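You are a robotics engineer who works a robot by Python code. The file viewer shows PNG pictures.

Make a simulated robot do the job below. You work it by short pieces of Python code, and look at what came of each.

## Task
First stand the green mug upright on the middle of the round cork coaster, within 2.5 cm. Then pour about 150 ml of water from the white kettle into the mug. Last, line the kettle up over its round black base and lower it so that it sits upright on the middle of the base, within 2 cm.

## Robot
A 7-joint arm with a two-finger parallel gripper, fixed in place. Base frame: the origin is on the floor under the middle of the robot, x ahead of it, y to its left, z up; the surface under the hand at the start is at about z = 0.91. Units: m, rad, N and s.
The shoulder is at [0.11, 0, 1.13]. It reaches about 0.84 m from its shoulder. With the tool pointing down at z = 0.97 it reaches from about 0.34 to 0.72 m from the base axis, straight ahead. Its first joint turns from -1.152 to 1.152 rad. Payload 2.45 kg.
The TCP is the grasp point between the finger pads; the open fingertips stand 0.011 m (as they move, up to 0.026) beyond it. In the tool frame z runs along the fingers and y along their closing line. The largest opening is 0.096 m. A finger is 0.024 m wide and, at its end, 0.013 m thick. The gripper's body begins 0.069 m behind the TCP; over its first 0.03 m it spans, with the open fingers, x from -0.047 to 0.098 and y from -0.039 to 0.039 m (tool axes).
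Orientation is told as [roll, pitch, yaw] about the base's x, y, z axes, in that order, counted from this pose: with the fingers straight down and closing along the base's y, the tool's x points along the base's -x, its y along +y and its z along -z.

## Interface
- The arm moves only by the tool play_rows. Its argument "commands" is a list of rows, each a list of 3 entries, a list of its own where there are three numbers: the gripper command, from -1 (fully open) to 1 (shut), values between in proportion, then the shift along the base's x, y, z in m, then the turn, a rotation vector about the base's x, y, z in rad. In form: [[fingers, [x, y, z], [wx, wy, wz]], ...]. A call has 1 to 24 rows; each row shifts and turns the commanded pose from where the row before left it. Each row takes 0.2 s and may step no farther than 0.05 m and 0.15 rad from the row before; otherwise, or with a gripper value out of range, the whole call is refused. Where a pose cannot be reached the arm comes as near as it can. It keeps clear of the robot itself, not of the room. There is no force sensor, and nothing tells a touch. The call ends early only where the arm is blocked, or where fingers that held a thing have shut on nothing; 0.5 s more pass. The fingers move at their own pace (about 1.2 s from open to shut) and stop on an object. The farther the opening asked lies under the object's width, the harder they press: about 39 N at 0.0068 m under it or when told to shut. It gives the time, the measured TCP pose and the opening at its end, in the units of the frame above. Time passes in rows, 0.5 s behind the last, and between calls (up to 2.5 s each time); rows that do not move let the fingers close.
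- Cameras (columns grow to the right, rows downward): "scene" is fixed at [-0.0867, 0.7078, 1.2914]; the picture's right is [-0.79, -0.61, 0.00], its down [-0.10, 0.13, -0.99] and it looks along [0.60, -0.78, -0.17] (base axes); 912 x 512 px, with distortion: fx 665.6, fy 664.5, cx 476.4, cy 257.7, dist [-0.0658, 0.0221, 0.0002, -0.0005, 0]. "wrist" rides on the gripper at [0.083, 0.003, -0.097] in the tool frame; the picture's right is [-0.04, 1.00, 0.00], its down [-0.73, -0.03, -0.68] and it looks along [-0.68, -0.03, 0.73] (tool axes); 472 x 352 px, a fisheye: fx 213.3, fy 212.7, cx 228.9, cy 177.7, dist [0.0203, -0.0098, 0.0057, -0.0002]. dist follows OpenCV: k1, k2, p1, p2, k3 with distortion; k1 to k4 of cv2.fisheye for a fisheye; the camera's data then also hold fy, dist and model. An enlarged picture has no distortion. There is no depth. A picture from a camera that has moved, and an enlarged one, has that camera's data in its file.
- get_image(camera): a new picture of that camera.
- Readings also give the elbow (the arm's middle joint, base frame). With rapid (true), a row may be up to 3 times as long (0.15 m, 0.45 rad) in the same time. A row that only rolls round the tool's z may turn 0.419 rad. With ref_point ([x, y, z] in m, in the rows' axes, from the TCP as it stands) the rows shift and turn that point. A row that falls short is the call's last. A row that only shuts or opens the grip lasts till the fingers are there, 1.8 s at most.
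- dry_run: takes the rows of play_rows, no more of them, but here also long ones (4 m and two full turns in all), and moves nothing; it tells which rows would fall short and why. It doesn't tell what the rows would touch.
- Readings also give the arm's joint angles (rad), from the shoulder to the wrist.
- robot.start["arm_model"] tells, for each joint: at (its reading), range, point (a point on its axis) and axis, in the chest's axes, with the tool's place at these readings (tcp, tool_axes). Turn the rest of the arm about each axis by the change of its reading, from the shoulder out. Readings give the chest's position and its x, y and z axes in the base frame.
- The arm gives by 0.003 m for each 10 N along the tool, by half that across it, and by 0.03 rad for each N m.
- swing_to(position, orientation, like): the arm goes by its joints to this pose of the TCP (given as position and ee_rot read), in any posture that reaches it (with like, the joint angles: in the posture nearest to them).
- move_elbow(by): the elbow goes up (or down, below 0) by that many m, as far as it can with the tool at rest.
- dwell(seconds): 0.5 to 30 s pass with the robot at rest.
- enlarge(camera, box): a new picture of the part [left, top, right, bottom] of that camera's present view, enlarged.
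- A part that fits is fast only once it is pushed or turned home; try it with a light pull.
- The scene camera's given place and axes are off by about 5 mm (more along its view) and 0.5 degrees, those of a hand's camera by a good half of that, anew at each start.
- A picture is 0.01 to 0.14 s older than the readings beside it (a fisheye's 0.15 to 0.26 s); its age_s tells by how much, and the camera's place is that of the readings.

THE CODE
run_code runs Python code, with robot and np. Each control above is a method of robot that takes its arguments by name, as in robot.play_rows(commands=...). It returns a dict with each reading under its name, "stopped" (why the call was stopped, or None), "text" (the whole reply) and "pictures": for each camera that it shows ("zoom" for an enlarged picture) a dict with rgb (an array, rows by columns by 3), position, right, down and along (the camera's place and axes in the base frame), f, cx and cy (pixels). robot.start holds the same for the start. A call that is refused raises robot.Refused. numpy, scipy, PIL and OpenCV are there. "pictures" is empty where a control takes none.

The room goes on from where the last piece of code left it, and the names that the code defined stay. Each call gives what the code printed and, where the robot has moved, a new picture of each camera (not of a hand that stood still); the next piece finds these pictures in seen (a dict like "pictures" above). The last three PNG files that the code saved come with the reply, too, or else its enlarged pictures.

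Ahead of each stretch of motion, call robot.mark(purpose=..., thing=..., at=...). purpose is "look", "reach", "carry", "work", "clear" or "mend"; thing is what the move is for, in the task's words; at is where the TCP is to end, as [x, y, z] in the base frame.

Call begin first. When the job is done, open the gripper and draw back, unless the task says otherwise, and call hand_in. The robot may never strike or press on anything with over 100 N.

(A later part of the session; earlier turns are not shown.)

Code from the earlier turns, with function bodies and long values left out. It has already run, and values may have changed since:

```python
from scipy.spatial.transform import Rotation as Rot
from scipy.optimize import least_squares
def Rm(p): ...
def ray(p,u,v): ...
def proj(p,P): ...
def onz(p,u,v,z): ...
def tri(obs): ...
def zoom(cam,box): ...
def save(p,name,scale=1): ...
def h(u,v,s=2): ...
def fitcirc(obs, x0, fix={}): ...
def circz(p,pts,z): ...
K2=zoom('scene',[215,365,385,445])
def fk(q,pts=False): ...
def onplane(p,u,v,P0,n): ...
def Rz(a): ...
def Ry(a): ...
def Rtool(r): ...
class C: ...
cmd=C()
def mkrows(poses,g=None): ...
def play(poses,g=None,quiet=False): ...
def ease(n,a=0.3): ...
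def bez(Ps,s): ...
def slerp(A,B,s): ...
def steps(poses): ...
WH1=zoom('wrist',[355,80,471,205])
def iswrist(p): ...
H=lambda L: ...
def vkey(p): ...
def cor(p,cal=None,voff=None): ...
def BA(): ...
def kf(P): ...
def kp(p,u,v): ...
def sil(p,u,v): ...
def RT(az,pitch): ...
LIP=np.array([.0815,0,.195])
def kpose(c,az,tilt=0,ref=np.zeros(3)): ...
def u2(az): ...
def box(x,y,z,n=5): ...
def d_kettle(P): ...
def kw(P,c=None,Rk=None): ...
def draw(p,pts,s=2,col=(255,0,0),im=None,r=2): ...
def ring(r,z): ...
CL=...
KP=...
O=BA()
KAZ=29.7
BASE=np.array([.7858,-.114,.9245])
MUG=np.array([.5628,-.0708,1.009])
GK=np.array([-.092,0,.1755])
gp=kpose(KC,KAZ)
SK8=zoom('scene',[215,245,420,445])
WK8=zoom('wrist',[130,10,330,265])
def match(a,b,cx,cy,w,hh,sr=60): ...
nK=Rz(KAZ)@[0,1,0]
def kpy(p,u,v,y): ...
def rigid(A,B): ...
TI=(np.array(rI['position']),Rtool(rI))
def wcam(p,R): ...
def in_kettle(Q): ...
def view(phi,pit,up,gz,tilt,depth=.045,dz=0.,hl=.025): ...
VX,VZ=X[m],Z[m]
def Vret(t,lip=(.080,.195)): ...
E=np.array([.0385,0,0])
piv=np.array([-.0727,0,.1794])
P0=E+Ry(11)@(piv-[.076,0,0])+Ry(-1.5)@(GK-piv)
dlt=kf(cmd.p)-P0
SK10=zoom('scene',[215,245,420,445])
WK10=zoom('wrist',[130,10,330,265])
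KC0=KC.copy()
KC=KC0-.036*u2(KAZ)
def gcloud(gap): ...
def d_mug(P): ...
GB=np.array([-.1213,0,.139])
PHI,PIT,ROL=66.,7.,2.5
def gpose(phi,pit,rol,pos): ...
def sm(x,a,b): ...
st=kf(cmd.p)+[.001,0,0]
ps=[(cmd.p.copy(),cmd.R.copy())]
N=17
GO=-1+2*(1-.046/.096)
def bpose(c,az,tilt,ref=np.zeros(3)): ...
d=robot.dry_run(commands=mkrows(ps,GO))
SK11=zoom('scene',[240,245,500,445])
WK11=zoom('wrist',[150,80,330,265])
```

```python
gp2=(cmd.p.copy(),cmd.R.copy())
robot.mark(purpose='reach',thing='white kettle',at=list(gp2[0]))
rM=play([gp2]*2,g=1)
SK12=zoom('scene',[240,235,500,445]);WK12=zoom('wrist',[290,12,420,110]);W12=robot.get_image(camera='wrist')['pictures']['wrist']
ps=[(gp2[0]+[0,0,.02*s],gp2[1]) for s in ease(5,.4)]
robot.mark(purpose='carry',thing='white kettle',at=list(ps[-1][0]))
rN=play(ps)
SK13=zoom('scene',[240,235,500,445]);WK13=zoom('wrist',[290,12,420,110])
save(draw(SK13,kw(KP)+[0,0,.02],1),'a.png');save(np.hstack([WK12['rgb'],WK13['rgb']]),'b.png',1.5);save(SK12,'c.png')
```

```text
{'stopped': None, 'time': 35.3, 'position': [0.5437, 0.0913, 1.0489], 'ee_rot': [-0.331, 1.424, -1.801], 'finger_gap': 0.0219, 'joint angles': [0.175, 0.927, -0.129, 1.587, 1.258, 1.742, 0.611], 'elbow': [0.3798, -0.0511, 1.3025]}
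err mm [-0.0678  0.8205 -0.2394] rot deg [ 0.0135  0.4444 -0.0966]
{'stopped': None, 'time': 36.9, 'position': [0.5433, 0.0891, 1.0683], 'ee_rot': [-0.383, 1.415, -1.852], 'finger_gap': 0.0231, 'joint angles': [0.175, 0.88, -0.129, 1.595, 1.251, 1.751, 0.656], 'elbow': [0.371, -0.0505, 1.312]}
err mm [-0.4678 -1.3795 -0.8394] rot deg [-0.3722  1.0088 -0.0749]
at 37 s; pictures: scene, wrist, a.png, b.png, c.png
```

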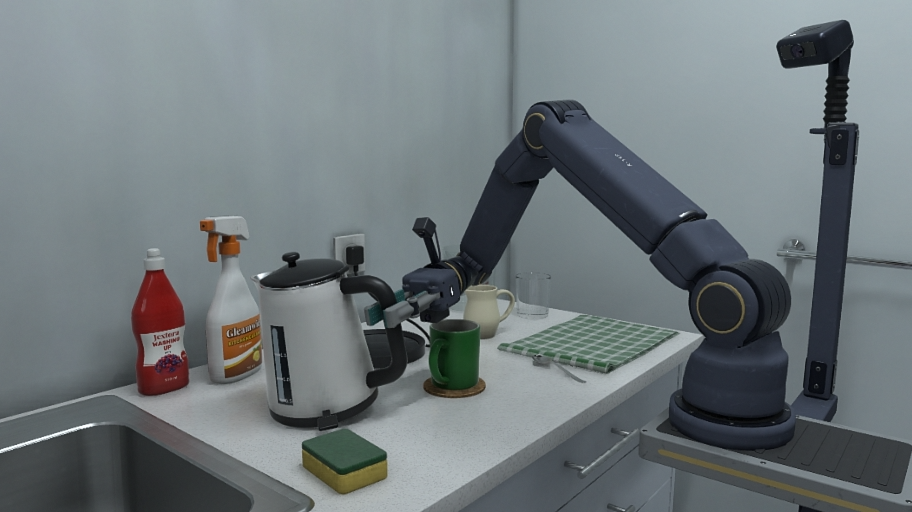

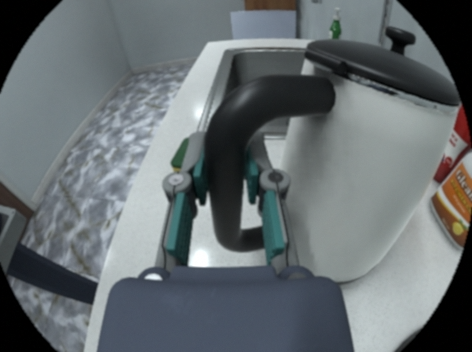

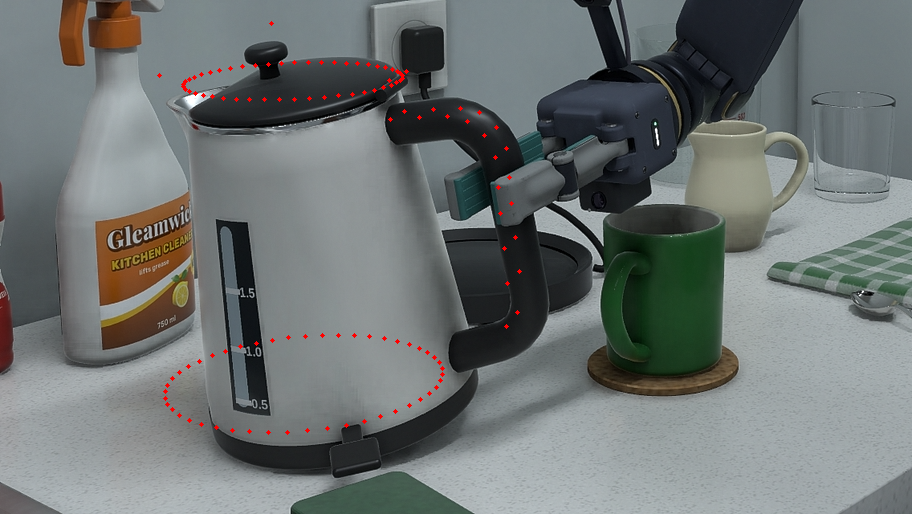

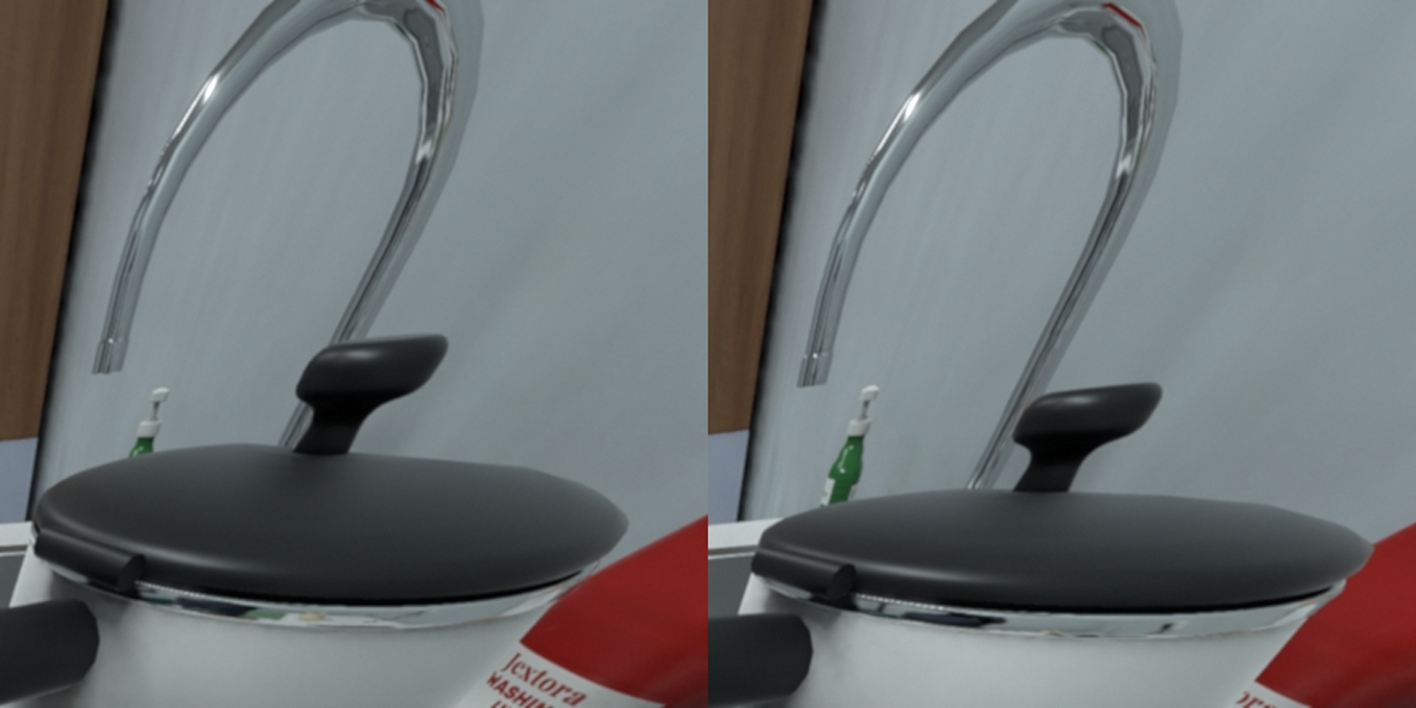

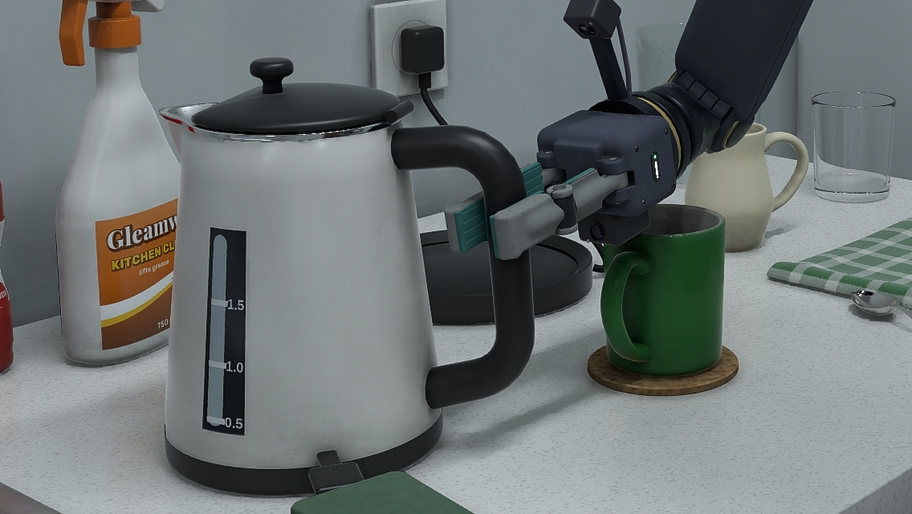

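```python
def oncone(p,u,v):
    q=cor(p);d=Rz(-KAZ)@ray(q,u,v);o=kf(q['position'])
    t=np.linspace(.05,1.2,23001);P=o+t[:,None]*d;ins=np.hypot(P[:,0],P[:,1])<.0807-.108*P[:,2];return P[ins.argmax()]
F={'spout':np.array([.0817,0,.195]),'knob':np.array([.0127,0,.2222]),'h1':np.array([-.0613,.0145,.199]),'h2':np.array([-.0613,-.0145,.199])}
s12={'spout':(161,111),'knob':(272,68),'h1':(390,118),'tl':(211,228),'tr':(246,231),'bl':(203,430),'br':(244,436),'m15':(219,302),'m10':(217,364),'m05':(216,421),'stem':(327,452)}
for k in s12:
    if k not in F: F[k]=oncone(SK12,*s12[k]);print(k,F[k])
def kfit(obs,c0,R0):
    def res(x):
        R=Rot.from_rotvec(x[3:]).as_matrix()@R0;c=c0+x[:3];r=[]
        for p,D in obs:
            q=cor(p)
            for k,uv in D.items(): r+=list(np.cross(c+R@F[k]-q['position'],ray(q,*uv))*1000)
        return r
    so=least_squares(res,np.zeros(6),x_scale=.01);x=so.x
    return c0+x[:3],Rot.from_rotvec(x[3:]).as_matrix()@R0,np.sqrt(np.mean(so.fun**2))
def kdesc(c,R,e=0):
    print('centre',c,'az,tilt,roll',Rot.from_matrix(R).as_euler('ZYX',degrees=True),'lowest',round(kw(ring(.077,0),c,R)[:,2].min(),4),'lip',c+R@LIP,'rms',round(e,2))
w12={'knob':h(372,370,1.5),'h2':h(131,575,1.5),'h1':h(42,540,1.5)}
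w13={'knob':h(1088-708,412,1.5),'h2':h(840-708,585,1.5),'h1':h(759-708,555,1.5)}
s13={'spout':(168,102),'knob':(266,51),'h1':(385,90),'tl':(217,220),'tr':(248,222),'bl':(234,410),'br':(270,416),'m15':(234,291),'m10':(240,350),'m05':(245,402),'stem':(351,427)}
k12=kfit([(SK12,s12),(WK12,w12)],KC,Rz(KAZ));kdesc(*k12)
k13=kfit([(SK13,s13),(WK13,w13)],KC,Rz(KAZ));kdesc(*k13)
def rel(k,r):
    R=Rtool(r);p=np.array(r['position']);Rr=k[1].T@R;z=Rr[:,2]
    print('tcp in kettle',k[1].T@(p-k[0]),'phi',np.degrees(np.arctan2(z[1],z[0])),'pitch',np.degrees(np.arcsin(-z[2])),'y_tool',Rr[:,1]);return Rr
a=rel(k12,rM);b=rel(k13,rN)
print('kettle turn in tool axes',np.degrees(Rot.from_matrix(b.T@a).as_rotvec()))
SF13=zoom('scene',[255,375,395,440]);WG13=zoom('wrist',[160,90,295,250]);SG13=zoom('scene',[335,265,445,345]);save(SF13,'a.png');save(WG13,'b.png',2);save(SG13,'c.png')
```

```text
tl [0.025  0.0602 0.1436]
tr [0.0029 0.065  0.1442]
bl [0.0299 0.0711 0.033 ]
br [0.0038 0.0769 0.0335]
m15 [0.0193 0.0667 0.1044]
m10 [0.0205 0.0701 0.0707]
m05 [0.021  0.0735 0.0396]
stem [-0.0389  0.0678  0.0233]
centre [0.649  0.1507 0.9095] az,tilt,roll [29.2168  0.3423  0.143 ] lowest 0.909 lip [0.7214 0.1906 1.104 ] rms 0.35
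centre [0.6468 0.1229 0.9214] az,tilt,roll [24.2713  5.0292 -5.7869] lowest 0.9112 lip [0.7283 0.1812 1.1075] rms 0.77
tcp in kettle [-0.1217 -0.0001  0.1387] phi 66.69830281883087 pitch 7.947304444035575 y_tool [ 0.9154 -0.4005 -0.0411]
tcp in kettle [-0.1207 -0.0021  0.1373] phi 71.3061769692139 pitch 1.19753816160172 y_tool [ 0.9472 -0.3206 -0.0072]
kettle turn in tool axes [-4.7591 -6.6327  2.3268]
at 37 s; pictures: a.png, b.png, c.png
```

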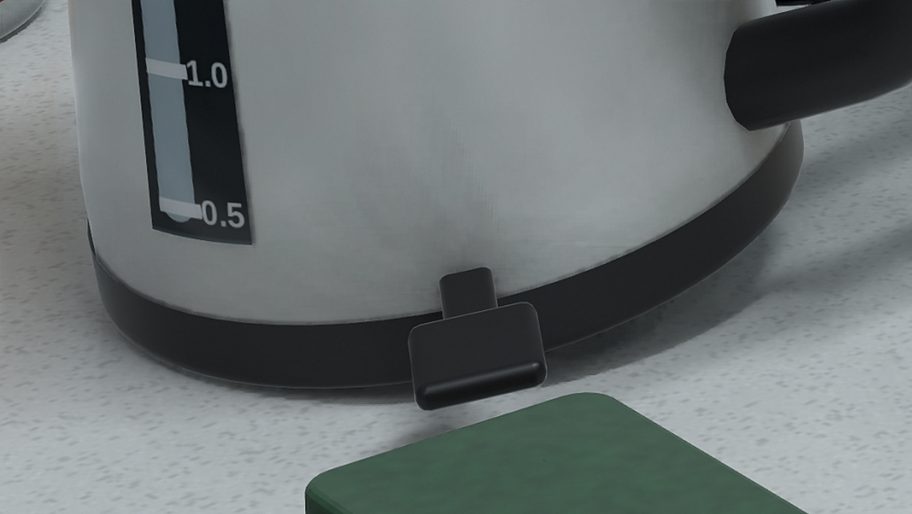

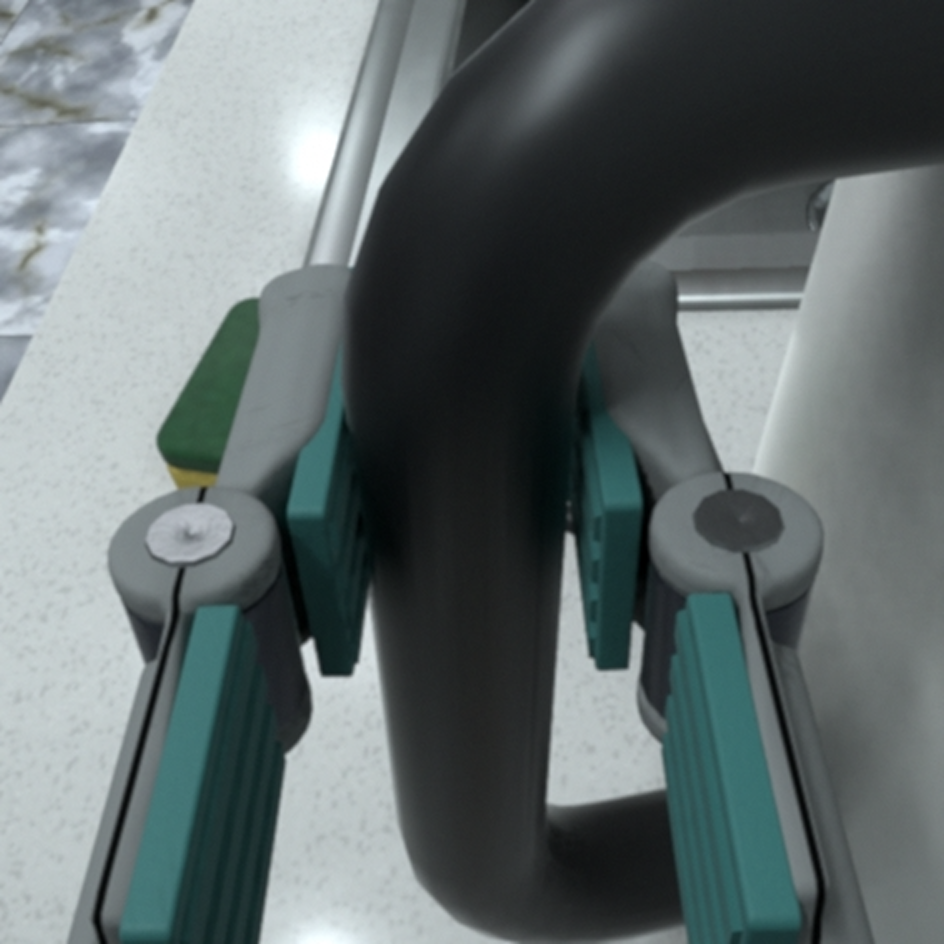

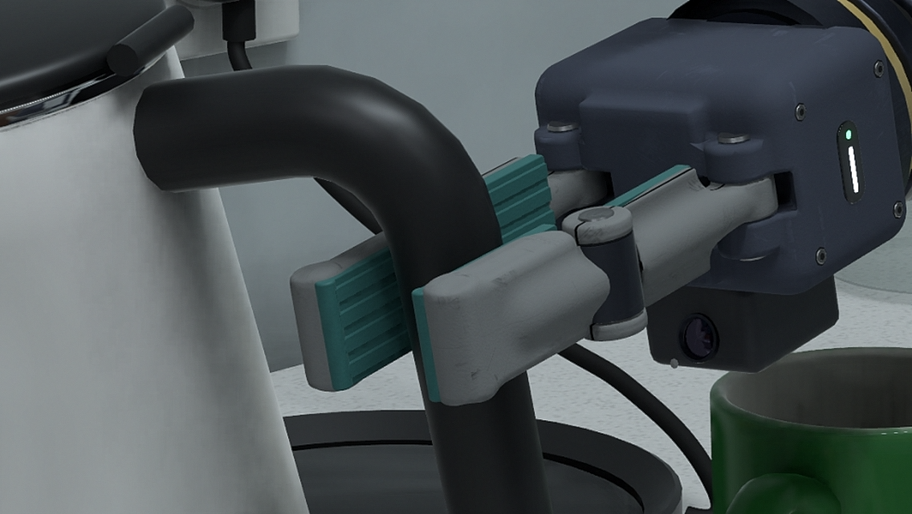

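```python
def setrel(k,r):
    global REL_R,REL_P
    R=Rtool(r);p=np.array(r['position']);REL_R=k[1].T@R;REL_P=k[1].T@(p-k[0])
setrel(k13,rN)
def view2(R,p,tilt,roll=0,depth=.045,hl=.025,dx=-.012,dy=0):
    Rk=Ry(tilt)@Rx(roll);c=np.array([dx,dy,hl])-Rk@LIP
    q=wcam(c+Rk@p,Rk@R);P=ring(.0345,-depth);o=q['position']
    f=(0-P[:,2])/(o[2]-P[:,2]);X=P+(o-P)*f[:,None];ok=np.hypot(X[:,0],X[:,1])<.035
    S=P[:,None]+(o-P)[:,None]*np.linspace(0,1,150)[None,:,None]
    ok&=~in_kettle((S-c)@Rk).any(1)
    d=(P-o);d/=np.linalg.norm(d,axis=1)[:,None];ang=np.degrees(np.arccos(d@q['along']));uv=proj(q,P)
    inf=(ang<64.5)&(uv[:,0]>2)&(uv[:,0]<469)&(uv[:,1]>2)&(uv[:,1]<349)
    return int((ok&inf).sum())
def Rx(a): return Rot.from_euler('x',a,degrees=True).as_matrix()
ax=np.array([-4.76,-6.63,0]);ax/=np.linalg.norm(ax)
for e in (-12,-8,-4,0,4,8,12):
    R=REL_R@Rot.from_rotvec(-ax*np.radians(e)).as_matrix()
    print(e,[[view2(R,REL_P,t,depth=d) for d in (.085,.065,.045)] for t in (58,65,72,80)])
# image circle
im=np.asarray(W12['rgb']).astype(float).mean(2);yy,xx=np.mgrid[:352,:472];rr=np.hypot(xx-228.9,yy-177.7)
print([(r,int(im[(abs(rr-r)<.5)&(xx>380)&(yy<100)].mean())) for r in range(240,252)])
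a=REL_R@ax
def com(tilt,vol=700,mk=.8):
    t=np.radians(tilt);hh=-VX*np.sin(t)+VZ*np.cos(t);i=np.argsort(hh)[:int(vol/8e-3)]
    return (np.array([VX[i].mean(),0,VZ[i].mean()])*vol/1000+mk*np.array([-.008,0,.085]))/(vol/1000+mk)
for t in (0,10,20,30,40,50,60,70,80):
    out=[]
    for vol in (400,800):
        c=com(t,vol)-REL_P;rs=np.linspace(-30,30,601)
        tq=[np.cross(c,(Ry(t)@Rx(r)).T@[0,0,-1])@a for r in rs];i=np.argmin(np.abs(tq))
        out.append((round(rs[i],1),round(tq[300]*1000,1),round((Ry(t)@c)[0],3)))
    print(t,out)
```

```text
-12 [[0, 7, 13], [10, 8, 7], [6, 7, 7], [7, 7, 7]]
-8 [[0, 6, 11], [6, 6, 7], [5, 6, 6], [6, 6, 6]]
-4 [[0, 0, 6], [4, 5, 6], [5, 5, 6], [5, 5, 7]]
0 [[0, 0, 3], [2, 3, 4], [4, 4, 5], [4, 5, 6]]
4 [[0, 0, 0], [0, 1, 3], [1, 2, 4], [3, 4, 5]]
8 [[0, 0, 0], [0, 0, 1], [0, 1, 2], [1, 3, 4]]
12 [[0, 0, 0], [0, 0, 0], [0, 0, 1], [0, 1, 2]]
[(240, 113), (241, 113), (242, 116), (243, 105), (244, 73), (245, 28), (246, 2), (247, 0), (248, 0), (249, 0), (250, 0), (251, 0)]
0 [(np.float64(-13.9), np.float64(30.5), np.float64(0.115)), (np.float64(-13.6), np.float64(30.9), np.float64(0.117))]
10 [(np.float64(-12.8), np.float64(28.0), np.float64(0.105)), (np.float64(-12.4), np.float64(27.8), np.float64(0.104))]
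20 [(np.float64(-11.7), np.float64(24.7), np.float64(0.091)), (np.float64(-11.1), np.float64(24.0), np.float64(0.088))]
30 [(np.float64(-10.5), np.float64(20.4), np.float64(0.073)), (np.float64(-9.8), np.float64(19.6), np.float64(0.07))]
40 [(np.float64(-8.9), np.float64(15.3), np.float64(0.053)), (np.float64(-8.4), np.float64(14.8), np.float64(0.051))]
50 [(np.float64(-6.7), np.float64(9.7), np.float64(0.031)), (np.float64(-6.4), np.float64(9.5), np.float64(0.03))]
60 [(np.float64(-3.5), np.float64(3.8), np.float64(0.008)), (np.float64(-3.5), np.float64(4.0), np.float64(0.008))]
70 [(np.float64(2.7), np.float64(-2.0), np.float64(-0.015)), (np.float64(1.8), np.float64(-1.4), np.float64(-0.012))]
80 [(np.float64(21.4), np.float64(-7.3), np.float64(-0.035)), (np.float64(18.1), np.float64(-6.3), np.float64(-0.031))]
at 37 s; pictures: none, as the robot has not moved
```

```python
def RK(az,tilt,roll): return Rz(az)@Ry(tilt)@Rx(roll)
c0,Rk0=k13[0],k13[1]
e0=Rot.from_matrix(Rk0).as_euler('ZYX',degrees=True)
relR0=Rk0.T@cmd.R;relP0=Rk0.T@(cmd.p-c0)
fine=np.linspace(0,2*np.pi,720,endpoint=False);BR=np.c_[.077*np.cos(fine),.077*np.sin(fine),0*fine]
low0=kw(BR,c0,Rk0)[:,2].min()
ps=[];ks=[];c=c0.copy();Rp=Rk0.copy();N=14;SUB=10
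for i in range(1,N*SUB+1):
    t=i/(N*SUB)
    a=sm(t,0,.33);b=sm(t,.2,1);b2=sm(t,.15,.6)
    Rk=RK(e0[0],e0[1]+(30-e0[1])*b,e0[2]+(-14.5-e0[2])*b2+2*b)
    j=(BR@Rp.T)[:,2].argmin();c=c+Rp@BR[j]-Rk@BR[j]
    c[2]+=low0+.015*sm(t,.7,1)-kw(BR,c,Rk)[:,2].min();Rp=Rk
    if i%SUB==0:
        ps.append((c+Rk@relP0,Rk@relR0@Rot.from_rotvec(ax*np.radians(8*a)).as_matrix()));ks.append((c.copy(),Rk))
KCL=np.vstack([ring(.0807-.108*z,z) for z in np.linspace(.005,.195,20)]+[ring(.077,0),[LIP],[[.079,0,.19]],[[.075,0,.182]],[[.071,0,.172]],[[.066,0,.162]],[[.0125,0,.228]],[[-.049,.114,.02]],[[-.069,.103,.02]],np.c_[CL[:,0]-.012,0*CL[:,0],CL[:,1]],[[-.126,0,.042]],[[-.112,0,.033]]])
print([round(d_mug(kw(KCL,*k))*1000) for k in ks],[round(d_mug(p+gcloud(.023)@R.T)*1000) for p,R in ps],steps(ps));kdesc(*ks[-1])
d=robot.dry_run(commands=mkrows(ps));print(d['text'])
assert 'every row' in d['text']
robot.mark(purpose='carry',thing='white kettle',at=list(ps[-1][0]))
rO=play(ps)
SK14=zoom('scene',[190,200,450,440]);WK14=zoom('wrist',[290,12,420,110])
save(draw(SK14,kw(KP,*ks[-1]),1,r=1),'a.png');save(np.hstack([WK12['rgb'],WK14['rgb']]),'b.png',1.5)
```

```text
[74, 74, 74, 75, 76, 79, 81, 85, 88, 91, 94, 97, 99, 100] [31, 35, 40, 49, 61, 74, 87, 100, 112, 123, 136, 149, 158, 161] (14, np.float64(0.013540179150390777), np.float64(0.0582675072692101))
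centre [0.6583 0.1294 0.9673] az,tilt,roll [ 24.2713  30.     -12.5   ] lowest 0.9262 lip [0.7921 0.236  1.0914] rms 0
every row is in reach
{'stopped': None, 'time': 40.2, 'position': [0.6121, 0.1403, 1.1436], 'ee_rot': [-0.643, 0.928, -2.113], 'finger_gap': 0.0231, 'joint angles': [-0.023, 0.836, -0.208, 1.107, 1.129, 1.716, 1.491], 'elbow': [0.3681, 0.0002, 1.3263]}
err mm [-1.4262 -0.477  -0.7626] rot deg [-0.0568 -0.6597  0.0474]
at 40 s; pictures: scene, wrist, a.png, b.png
```

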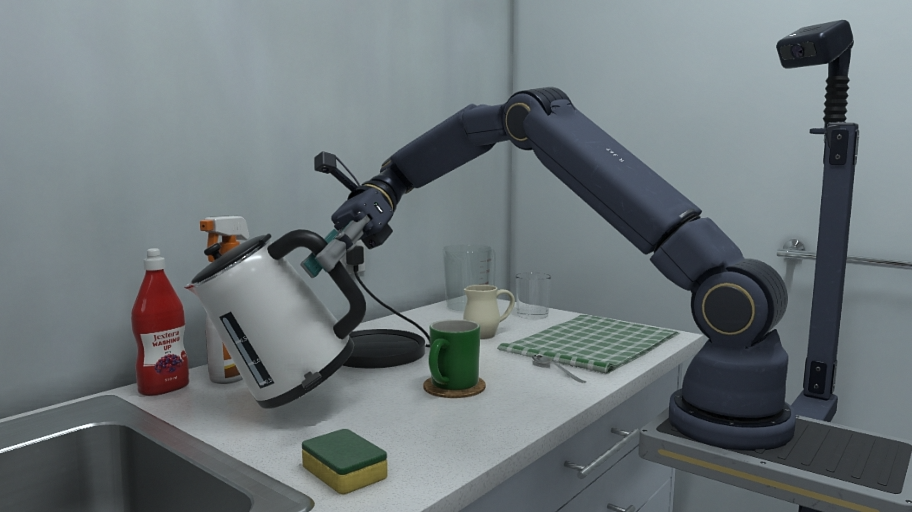

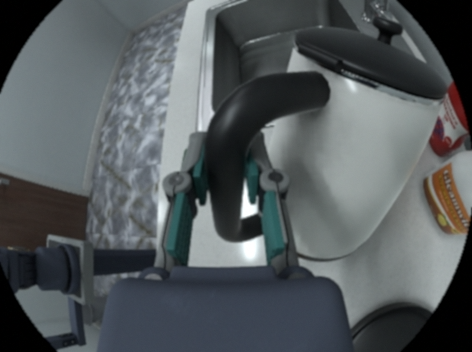

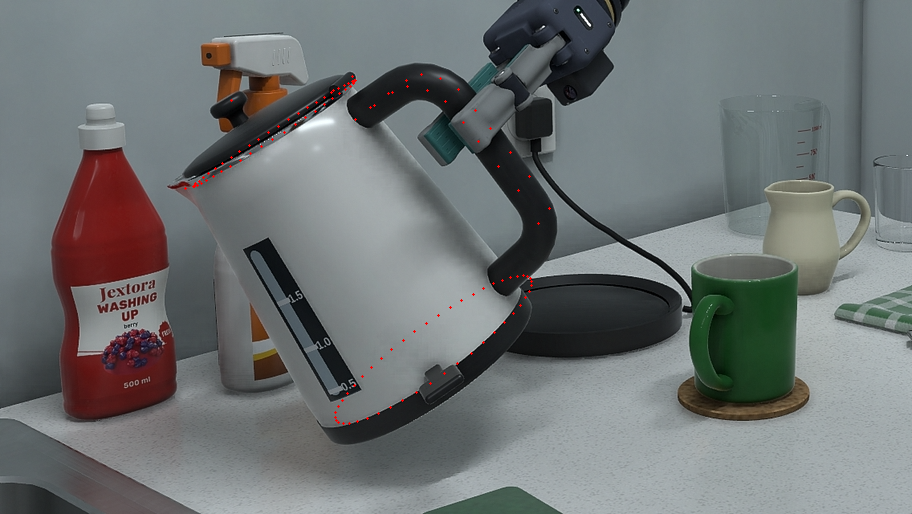

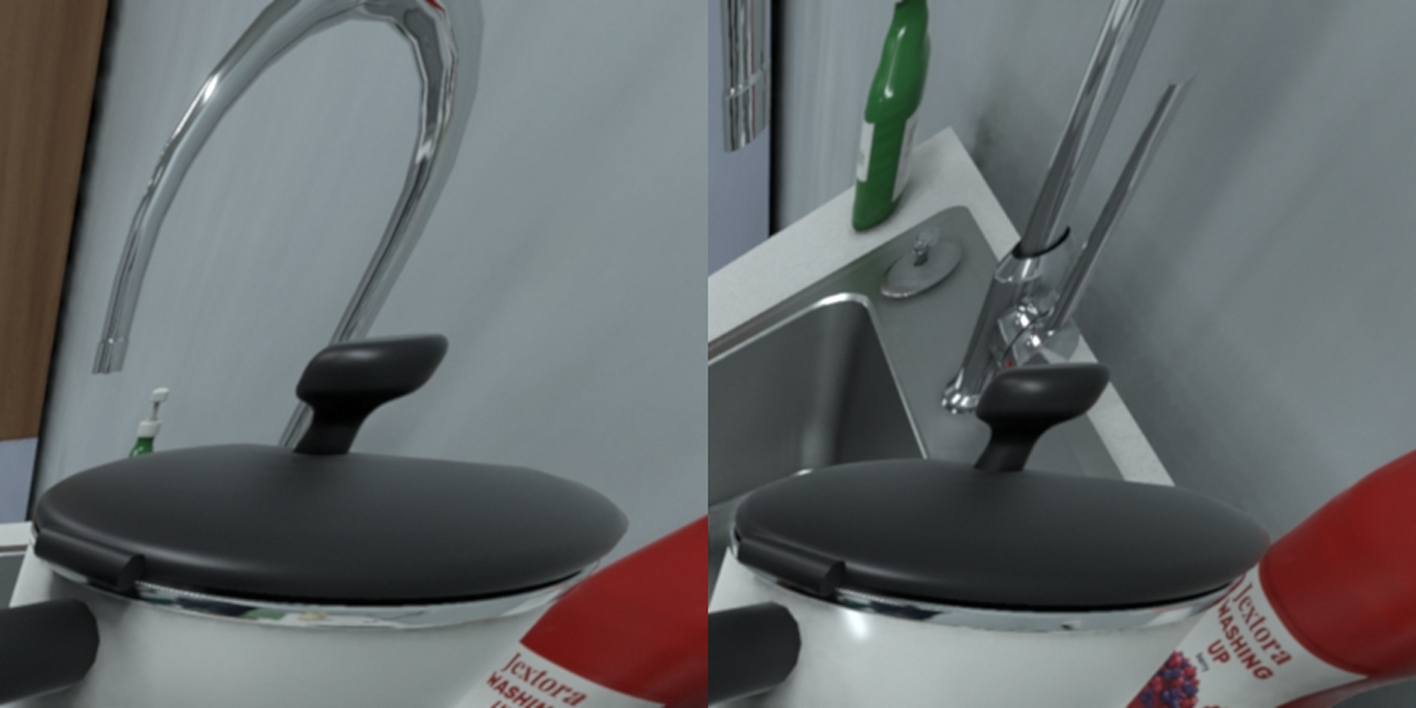

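```python
s14={'spout':(169,186),'knob':(228,104),'h1':(345,81),'tl':(244,249),'tr':(269,238),'bl':(331,401),'br':(360,389),'m15':(283,301),'m10':(310,348),'m05':(335,391),'stem':(431,368)}
w14={'knob':h(1043-708,393,1.5),'h2':h(831-708,579,1.5),'h1':h(745-708,548,1.5)}
k14=kfit([(SK14,s14),(WK14,w14)],*ks[-1]);kdesc(*k14);rel(k14,rO);setrel(k14,rO)
print([[view2(REL_R,REL_P,t,depth=d) for d in (.085,.065,.045)] for t in (52,58,65,72,80)])
def tpose(c,Rk): return (c+Rk@REL_P,Rk@REL_R)
def lipk(l,az,t,r): Rk=RK(az,t,r);return (np.array(l)-Rk@LIP,Rk)
a=REL_R@ax
EQ=[]
for t in (0,10,20,30,40,50,60,70):
    c=com(t,600)-REL_P;rs=np.linspace(-30,30,601)
    tq=[np.cross(c,(Ry(t)@Rx(r)).T@[0,0,-1])@a for r in rs];i=np.argmin(np.abs(tq));EQ.append((t,rs[i]));print(t,round(rs[i],1),round(tq[300]*1000,1))
PAZ=0
for t in (40,45,50,55,60,65,70,75,80,85):
    print(t,[(hl,round(d_mug(kw(KCL,*lipk(MUG-.012*u2(PAZ)+[0,0,hl],PAZ,t,0)))*1000),round((kw(KCL,*lipk(MUG+[0,0,hl],PAZ,t,0))[:,2].min()-.91)*1000)) for hl in (.02,.03,.04,.05,.07,.09)])
def ik(p,R,q):
    q=np.array(q,float)
    for _ in range(30):
        P,Q=fk(q);e=np.r_[p-P,Rot.from_matrix(R@Q.T).as_rotvec()]
        if np.abs(e).max()<1e-4: break
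        J=np.zeros((6,7))
        for j in range(7):
            d=q.copy();d[j]+=1e-5;P2,Q2=fk(d);J[:,j]=np.r_[P2-P,Rot.from_matrix(Q2@Q.T).as_rotvec()]/1e-5
        q+=J.T@np.linalg.solve(J@J.T+1e-5*np.eye(6),e)
    return q
def d_arm(P,q):
    _,_,J=fk(q,True);segs=[(J[0]-[0,0,.06],J[1],.075),(J[1],J[3],.055),(J[3],J[4],.05),(J[4],J[5],.045)];m=1
    for a_,b_,r in segs:
        t=np.clip((P-a_)@(b_-a_)/((b_-a_)@(b_-a_)),0,1);m=min(m,(np.linalg.norm(P-a_-t[:,None]*(b_-a_),axis=1)-r).min())
    return m
def check(ks,q):
    for k in ks:
        q=ik(*tpose(*k),q);P=kw(KCL,*k)
        print(Rot.from_matrix(k[1]).as_euler('ZYX',degrees=True).round(0),'mug',round(d_mug(P)*1000),'low',round((P[:,2].min()-.91)*1000),'arm',round(d_arm(P,q)*1000),q.round(2))
l0=k14[0]+k14[1]@LIP;e0=Rot.from_matrix(k14[1]).as_euler('ZYX',degrees=True)
l1=MUG-.012*u2(PAZ)+[0,0,.06]
ks=[lipk(bez([l0,l0+[-.02,-.03,.09],l1+[.02,.09,.16],l1+[0,0,.08],l1],s),e0[0]+(PAZ-e0[0])*sm(s,0,.9),e0[1]+6*s+(46-e0[1]-6)*sm(s,.6,1.),e0[2]+(-8-e0[2])*s**2) for s in ease(24,.3)]
check(ks+[lipk(MUG-.012*u2(PAZ)+[0,0,.025],PAZ,t,0) for t in (60,70,80,88)],rO['joint angles'])
ps=[tpose(*k) for k in ks];print(steps(ps),robot.dry_run(commands=mkrows(ps))['text'])
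print(robot.dry_run(commands=mkrows(ps[1::2]+[tpose(*lipk(MUG-.012*u2(PAZ)+[0,0,.025],PAZ,t,0)) for t in (60,70,80,88)]))['text'])
```

```text
centre [0.659  0.1426 0.9655] az,tilt,roll [30.4696 28.2301 -8.7553] lowest 0.9276 lip [0.7844 0.2508 1.0967] rms 1.32
tcp in kettle [-0.1209  0.0007  0.139 ] phi 61.474487721792485 pitch 9.286222090250385 y_tool [ 0.8778 -0.4789 -0.0097]
[[0, 0, 3], [0, 6, 12], [10, 13, 15], [10, 10, 9], [8, 9, 9]]
0 -15.8 35.4
10 -14.1 31.5
20 -12.5 26.8
30 -10.7 21.3
40 -8.6 15.1
50 -5.7 8.3
60 -1.2 1.4
70 7.3 -5.3
40 [(0.02, 7, -27), (0.03, 15, -17), (0.04, 21, -7), (0.05, 26, 3), (0.07, 38, 23), (0.09, 49, 43)]
45 [(0.02, 10, -16), (0.03, 19, -6), (0.04, 25, 4), (0.05, 31, 14), (0.07, 44, 34), (0.09, 56, 54)]
50 [(0.02, 13, -3), (0.03, 22, 7), (0.04, 29, 17), (0.05, 36, 27), (0.07, 50, 47), (0.09, 64, 67)]
55 [(0.02, 15, 11), (0.03, 25, 21), (0.04, 33, 31), (0.05, 41, 41), (0.07, 56, 61), (0.09, 71, 81)]
60 [(0.02, 18, 25), (0.03, 28, 35), (0.04, 38, 45), (0.05, 46, 55), (0.07, 62, 75), (0.09, 78, 95)]
65 [(0.02, 20, 40), (0.03, 30, 50), (0.04, 40, 60), (0.05, 50, 70), (0.07, 67, 90), (0.09, 84, 110)]
70 [(0.02, 20, 55), (0.03, 30, 65), (0.04, 40, 75), (0.05, 50, 85), (0.07, 70, 105), (0.09, 90, 125)]
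75 [(0.02, 20, 71), (0.03, 30, 81), (0.04, 40, 91), (0.05, 50, 101), (0.07, 70, 121), (0.09, 90, 141)]
80 [(0.02, 20, 87), (0.03, 30, 97), (0.04, 40, 107), (0.05, 50, 117), (0.07, 70, 137), (0.09, 90, 157)]
85 [(0.02, 20, 104), (0.03, 30, 114), (0.04, 40, 124), (0.05, 50, 134), (0.07, 70, 154), (0.09, 90, 174)]
[30. 28. -9.] mug 108 low 20 arm 160 [-0.02  0.83 -0.21  1.11  1.13  1.72  1.49]
[30. 28. -9.] mug 105 low 26 arm 160 [-0.02  0.81 -0.21  1.12  1.13  1.72  1.5 ]
[30. 29. -9.] mug 100 low 36 arm 159 [-0.02  0.79 -0.22  1.13  1.12  1.74  1.51]
[30. 29. -9.] mug 93 low 48 arm 159 [-0.01  0.75 -0.22  1.17  1.11  1.75  1.52]
[29. 29. -9.] mug 83 low 61 arm 158 [ 0.    0.68 -0.24  1.23  1.1   1.76  1.51]
[27. 29. -9.] mug 75 low 74 arm 158 [ 0.02  0.61 -0.25  1.32  1.09  1.76  1.5 ]
[25. 30. -9.] mug 70 low 85 arm 158 [ 0.03  0.52 -0.28  1.42  1.07  1.77  1.48]
[23. 30. -9.] mug 58 low 95 arm 157 [ 0.05  0.44 -0.3   1.52  1.05  1.77  1.47]
[21. 30. -9.] mug 46 low 102 arm 157 [ 0.08  0.36 -0.33  1.62  1.03  1.77  1.45]
[18. 31. -9.] mug 34 low 106 arm 157 [ 0.1   0.28 -0.36  1.7   1.    1.77  1.44]
[15. 31. -9.] mug 23 low 107 arm 157 [ 0.13  0.22 -0.39  1.78  0.97  1.77  1.42]
[13. 31. -9.] mug 19 low 106 arm 157 [ 0.16  0.16 -0.42  1.85  0.94  1.77  1.4 ]
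[10. 32. -9.] mug 19 low 103 arm 157 [ 0.19  0.12 -0.45  1.92  0.91  1.77  1.38]
[ 8. 32. -8.] mug 25 low 97 arm 157 [ 0.23  0.09 -0.49  1.97  0.89  1.77  1.36]
[ 5. 33. -8.] mug 36 low 91 arm 151 [ 0.25  0.07 -0.51  2.    0.86  1.77  1.35]
[ 3. 35. -8.] mug 46 low 84 arm 141 [ 0.28  0.07 -0.54  2.01  0.84  1.77  1.36]
[ 2. 37. -8.] mug 53 low 76 arm 135 [ 0.29  0.08 -0.55  2.01  0.81  1.78  1.38]
[ 1. 40. -8.] mug 56 low 68 arm 132 [ 0.31  0.1  -0.57  2.    0.8   1.79  1.4 ]
[ 0. 42. -8.] mug 56 low 59 arm 131 [ 0.32  0.13 -0.57  1.99  0.78  1.8   1.41]
[ 0. 44. -8.] mug 53 low 50 arm 128 [ 0.32  0.16 -0.58  1.98  0.77  1.8   1.41]
[ 0. 45. -8.] mug 48 low 42 arm 127 [ 0.33  0.19 -0.58  1.98  0.77  1.8   1.4 ]
[ 0. 46. -8.] mug 43 low 34 arm 126 [ 0.33  0.21 -0.58  1.99  0.77  1.79  1.39]
[ 0. 46. -8.] mug 40 low 29 arm 126 [ 0.33  0.22 -0.58  1.99  0.77  1.78  1.38]
[ 0. 46. -8.] mug 39 low 28 arm 126 [ 0.33  0.22 -0.58  1.99  0.77  1.78  1.38]
[ 0. 60.  0.] mug 23 low 30 arm 124 [ 0.29  0.31 -0.57  1.91  0.85  1.84  1.69]
[ 0. 70.  0.] mug 25 low 60 arm 134 [ 0.25  0.37 -0.55  1.72  0.87  1.95  1.95]
[ 0. 80.  0.] mug 25 low 92 arm 125 [ 0.23  0.48 -0.54  1.5   0.92  2.07  2.2 ]
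[ 0. 88.  0.] mug 25 low 119 arm 103 [ 0.24  0.58 -0.53  1.31  0.98  2.17  2.41]
(24, np.float64(0.030206928004949733), np.float64(0.05115142975781938)) every row is in reach
every row is in reach
at 40 s; pictures: scene, wrist
```

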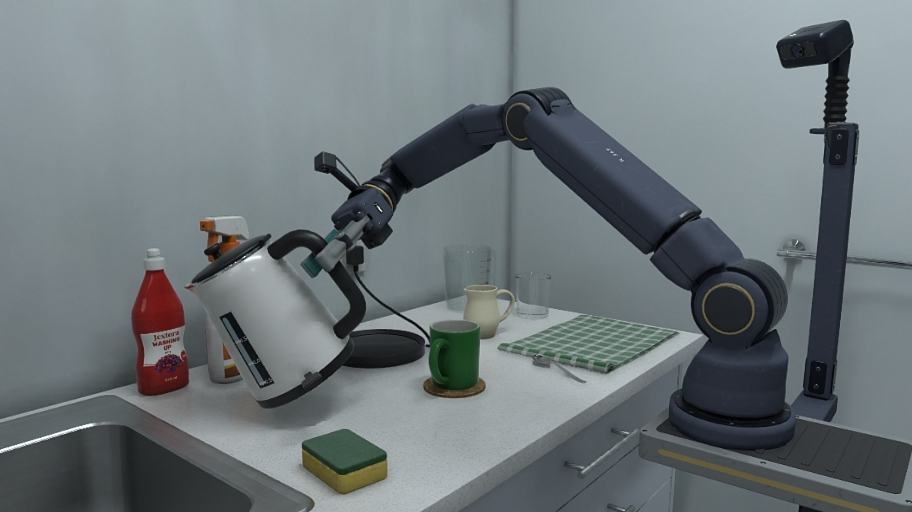

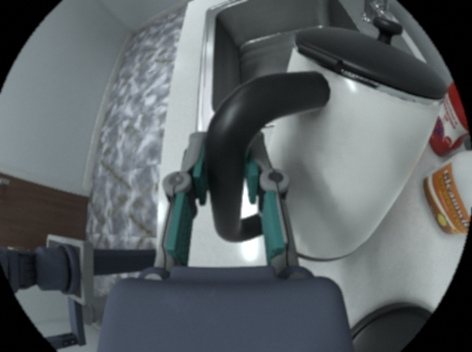

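```python
l1=MUG-.012*u2(PAZ)+[0,0,.06]
ks=[lipk(bez([l0,l0+[-.02,-.02,.12],l1+[.01,.10,.19],l1+[0,0,.09],l1],s),e0[0]+(PAZ-e0[0])*sm(s,0,.9),e0[1]+7*s+(45-e0[1]-7)*sm(s,.6,1.),e0[2]+(-6-e0[2])*s**2) for s in ease(24,.3)]
print([round(d_mug(kw(KCL,*k))*1000) for k in ks])
ps=[tpose(*k) for k in ks];d=robot.dry_run(commands=mkrows(ps));print(steps(ps),d['text'])
assert 'every row' in d['text'] and min(d_mug(kw(KCL,*k)) for k in ks)>.03
robot.mark(purpose='carry',thing='white kettle',at=list(ps[-1][0]))
rP=play(ps)
SK15=zoom('scene',[400,170,660,410]);WK15=zoom('wrist',[290,12,420,110]);SP15=zoom('scene',[410,270,520,350])
print(match(WK14,WK15,225,262,45,20),match(WK14,WK15,60,378,40,25))
save(draw(SK15,kw(KP,*ks[-1]),1,r=1),'a.png');save(np.hstack([WK14['rgb'],WK15['rgb']]),'b.png',1.5);save(SP15,'c.png')
```

```text
[108, 106, 103, 98, 94, 90, 87, 78, 67, 56, 47, 43, 41, 41, 48, 56, 61, 62, 59, 54, 48, 43, 39, 38]
(24, np.float64(0.031054516019062995), np.float64(0.04879153778058819)) every row is in reach
{'stopped': None, 'time': 45.5, 'position': [0.3687, -0.0768, 1.1723], 'ee_rot': [-0.863, 0.673, -2.83], 'finger_gap': 0.0225, 'joint angles': [0.326, 0.232, -0.604, 2.026, 0.796, 1.778, 1.344], 'elbow': [0.1984, -0.049, 1.4377]}
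err mm [ 0.4651 -0.8348 -0.3597] rot deg [0.1733 0.0505 0.1637]
[-3.7941 -8.0483  0.8582] [-3.7783 -3.2277  0.9336]
at 45 s; pictures: scene, wrist, a.png, b.png, c.png
```

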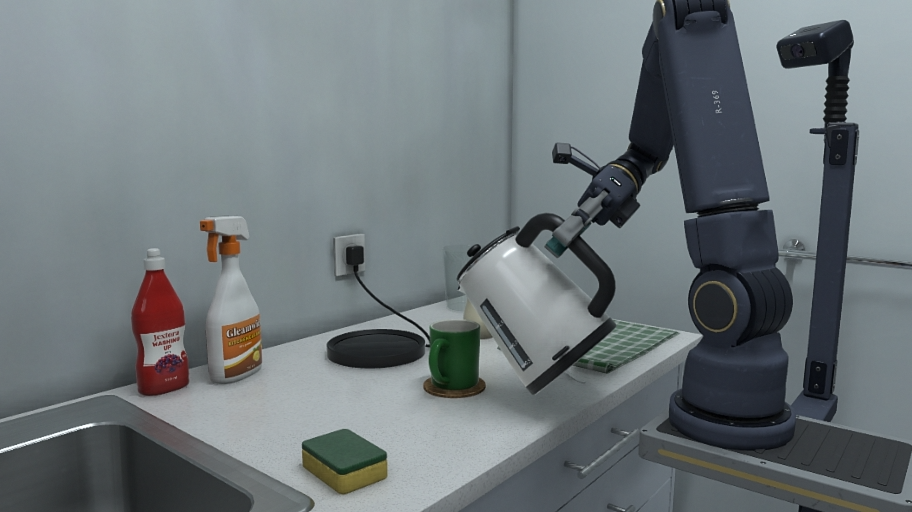

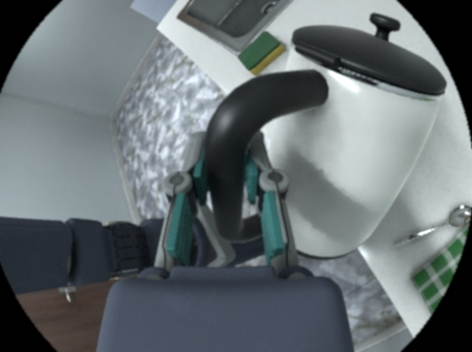

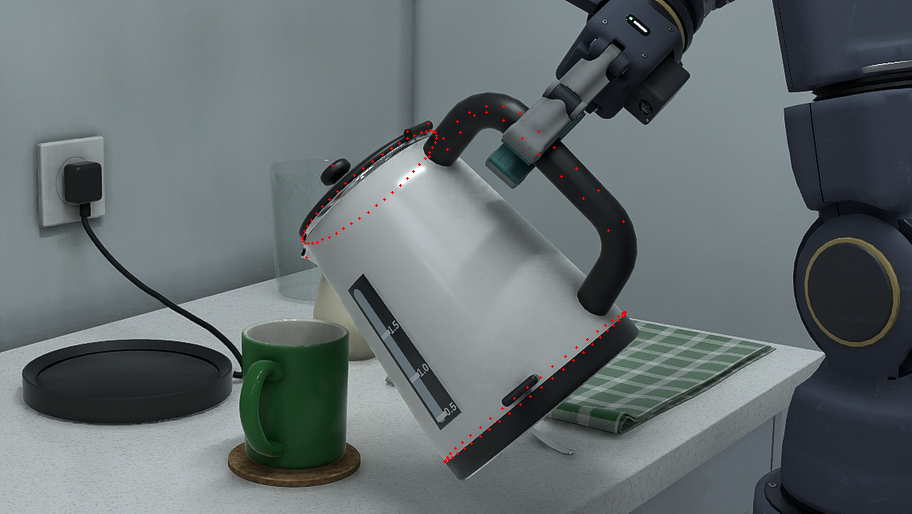

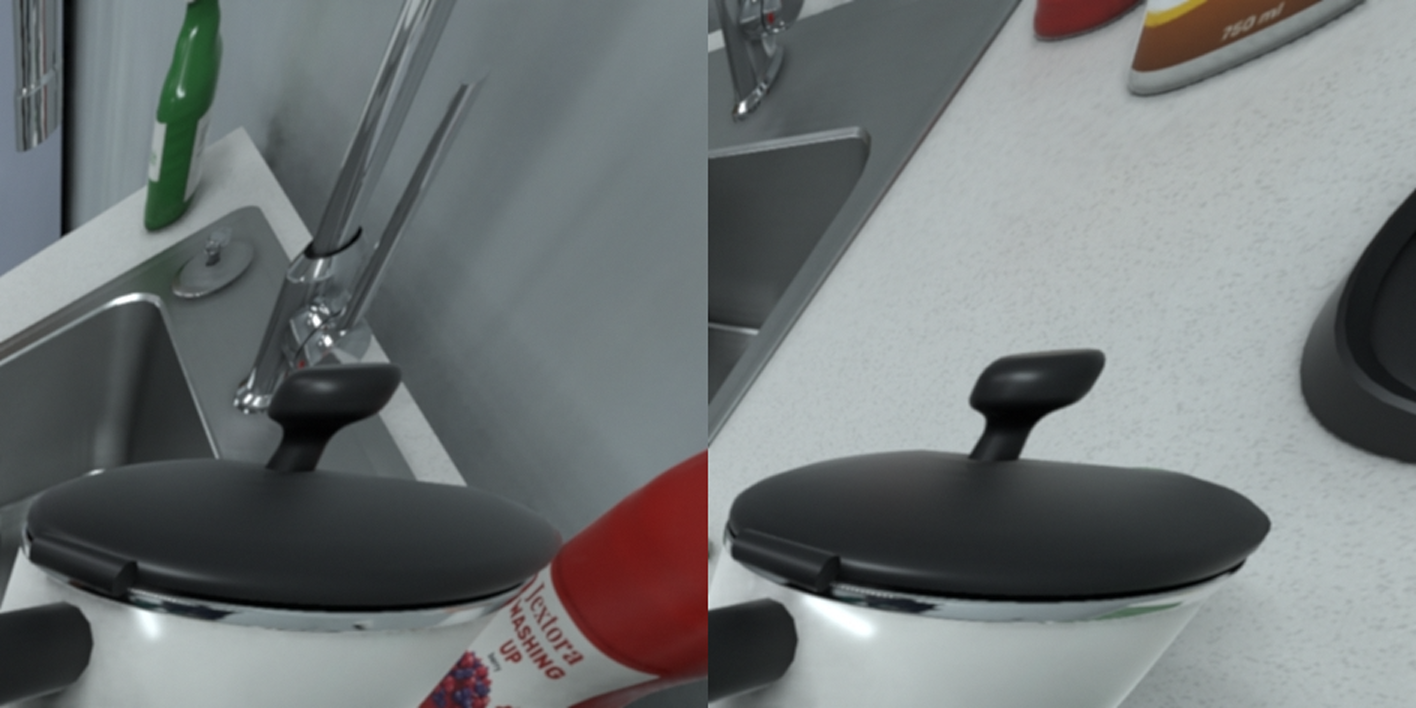

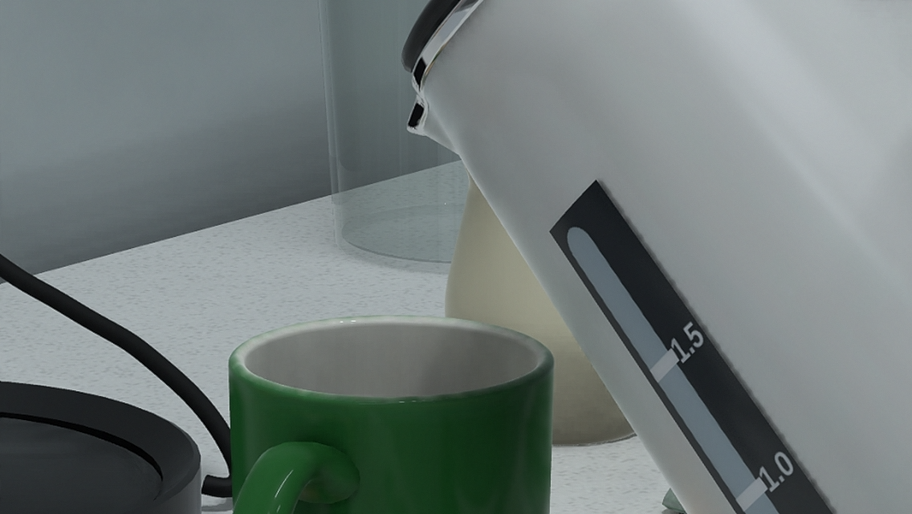

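```python
s15={'spout':(302,255),'knob':(335,170),'h1':(408,133),'h2':(429,125),'tl':(348,290),'tr':(364,274),'bl':(441,430),'br':(461,410),'m15':(386,334),'m10':(415,378),'m05':(442,417)}
w15={'knob':h(1037-708,380,1.5),'h2':h(826-708,573,1.5),'h1':h(740-708,543,1.5)}
k15=kfit([(SK15,s15),(WK15,w15),(SP15,{'spout':(411,128)})],*ks[-1]);kdesc(*k15);rel(k15,rP)
kdesc(*kfit([(SK15,s15)],*ks[-1]))
print('mug from scene',circz(cor(SP15),[(229,361),(260,334),(320,320),(385,316),(460,320),(525,337),(554,362)],1.009))
# use the commanded pose, which is free of reading noise
def setrel_cmd(k):
    global REL_R,REL_P
    REL_R=k[1].T@cmd.R;REL_P=k[1].T@(cmd.p-k[0])
setrel_cmd(k15)
def curk(): Rk=cmd.R@REL_R.T;return (cmd.p-Rk@REL_P,Rk)
def goto_lip(l,az,t,r,n,quiet=True,lead=1.0):
    c,Rk=curk();l0=c+Rk@LIP;e=Rot.from_matrix(Rk).as_euler('ZYX',degrees=True)
    ks=[lipk(l0+(l-l0)*min(1,s*lead),e[0]+(az-e[0])*s,e[1]+(t-e[1])*s,e[2]+(r-e[2])*s) for s in (ease(n,.35) if n>2 else np.arange(1,n+1)/n)]
    dm=min(d_mug(kw(KCL,*k)) for k in ks);dl=min(kw(KCL,*k)[:,2].min()-.91 for k in ks);print('clear',round(dm,3),round(dl,3))
    assert dm>.012 and dl>.012
    return play([tpose(*k) for k in ks],quiet=quiet)
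def snap(tag=None):
    a=zoom('scene',[420,280,500,345]);b=zoom('wrist',[385,10,460,85]);k=zoom('wrist',[290,12,420,110])
    if tag: save(a,tag+'s.png');save(b,tag+'w.png',2)
    return a,b,k
LP=MUG-.010*u2(PAZ)
robot.mark(purpose='work',thing='water from the white kettle into the mug',at=list(tpose(*lipk(LP+[0,0,.025],PAZ,70,0))[0]))
r=goto_lip(LP+[0,0,.033],PAZ,55,-2.5,7,quiet=False)
P55=snap('p');print(match(WK15,P55[2],220,253,45,20),match(WK15,P55[2],56,375,40,25))
```

```text
centre [ 0.3608 -0.0975  0.9869] az,tilt,roll [-0.1019 43.6481 -8.2289] lowest 0.9332 lip [ 0.553  -0.0699  1.0703] rms 0.56
tcp in kettle [-0.1223  0.0005  0.1411] phi 62.29396531409646 pitch 8.012407157208544 y_tool [ 0.8811 -0.4704 -0.0484]
centre [ 0.3638 -0.1011  0.985 ] az,tilt,roll [ 0.5916 43.2724 -7.8708] lowest 0.9317 lip [ 0.5553 -0.0725  1.0698] rms 0.41
mug from scene (array([ 0.5659, -0.0759,  1.009 ,  0.0401]), 0.6)
clear 0.027 0.023
{'stopped': None, 'time': 47.3, 'position': [0.3932, -0.0719, 1.1792], 'ee_rot': [-0.986, 0.502, -2.974], 'finger_gap': 0.0219, 'joint angles': [0.288, 0.291, -0.593, 1.946, 0.848, 1.829, 1.593], 'elbow': [0.2166, -0.0481, 1.4321]}
err mm [ 1.682  -0.1224  0.6803] rot deg [-0.1828 -0.3963  0.0911]
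[-0.5263 -1.889   0.9872] [ 0.5982 -0.1176  0.9749]
at 47 s; pictures: scene, wrist, ps.png, pw.png
```

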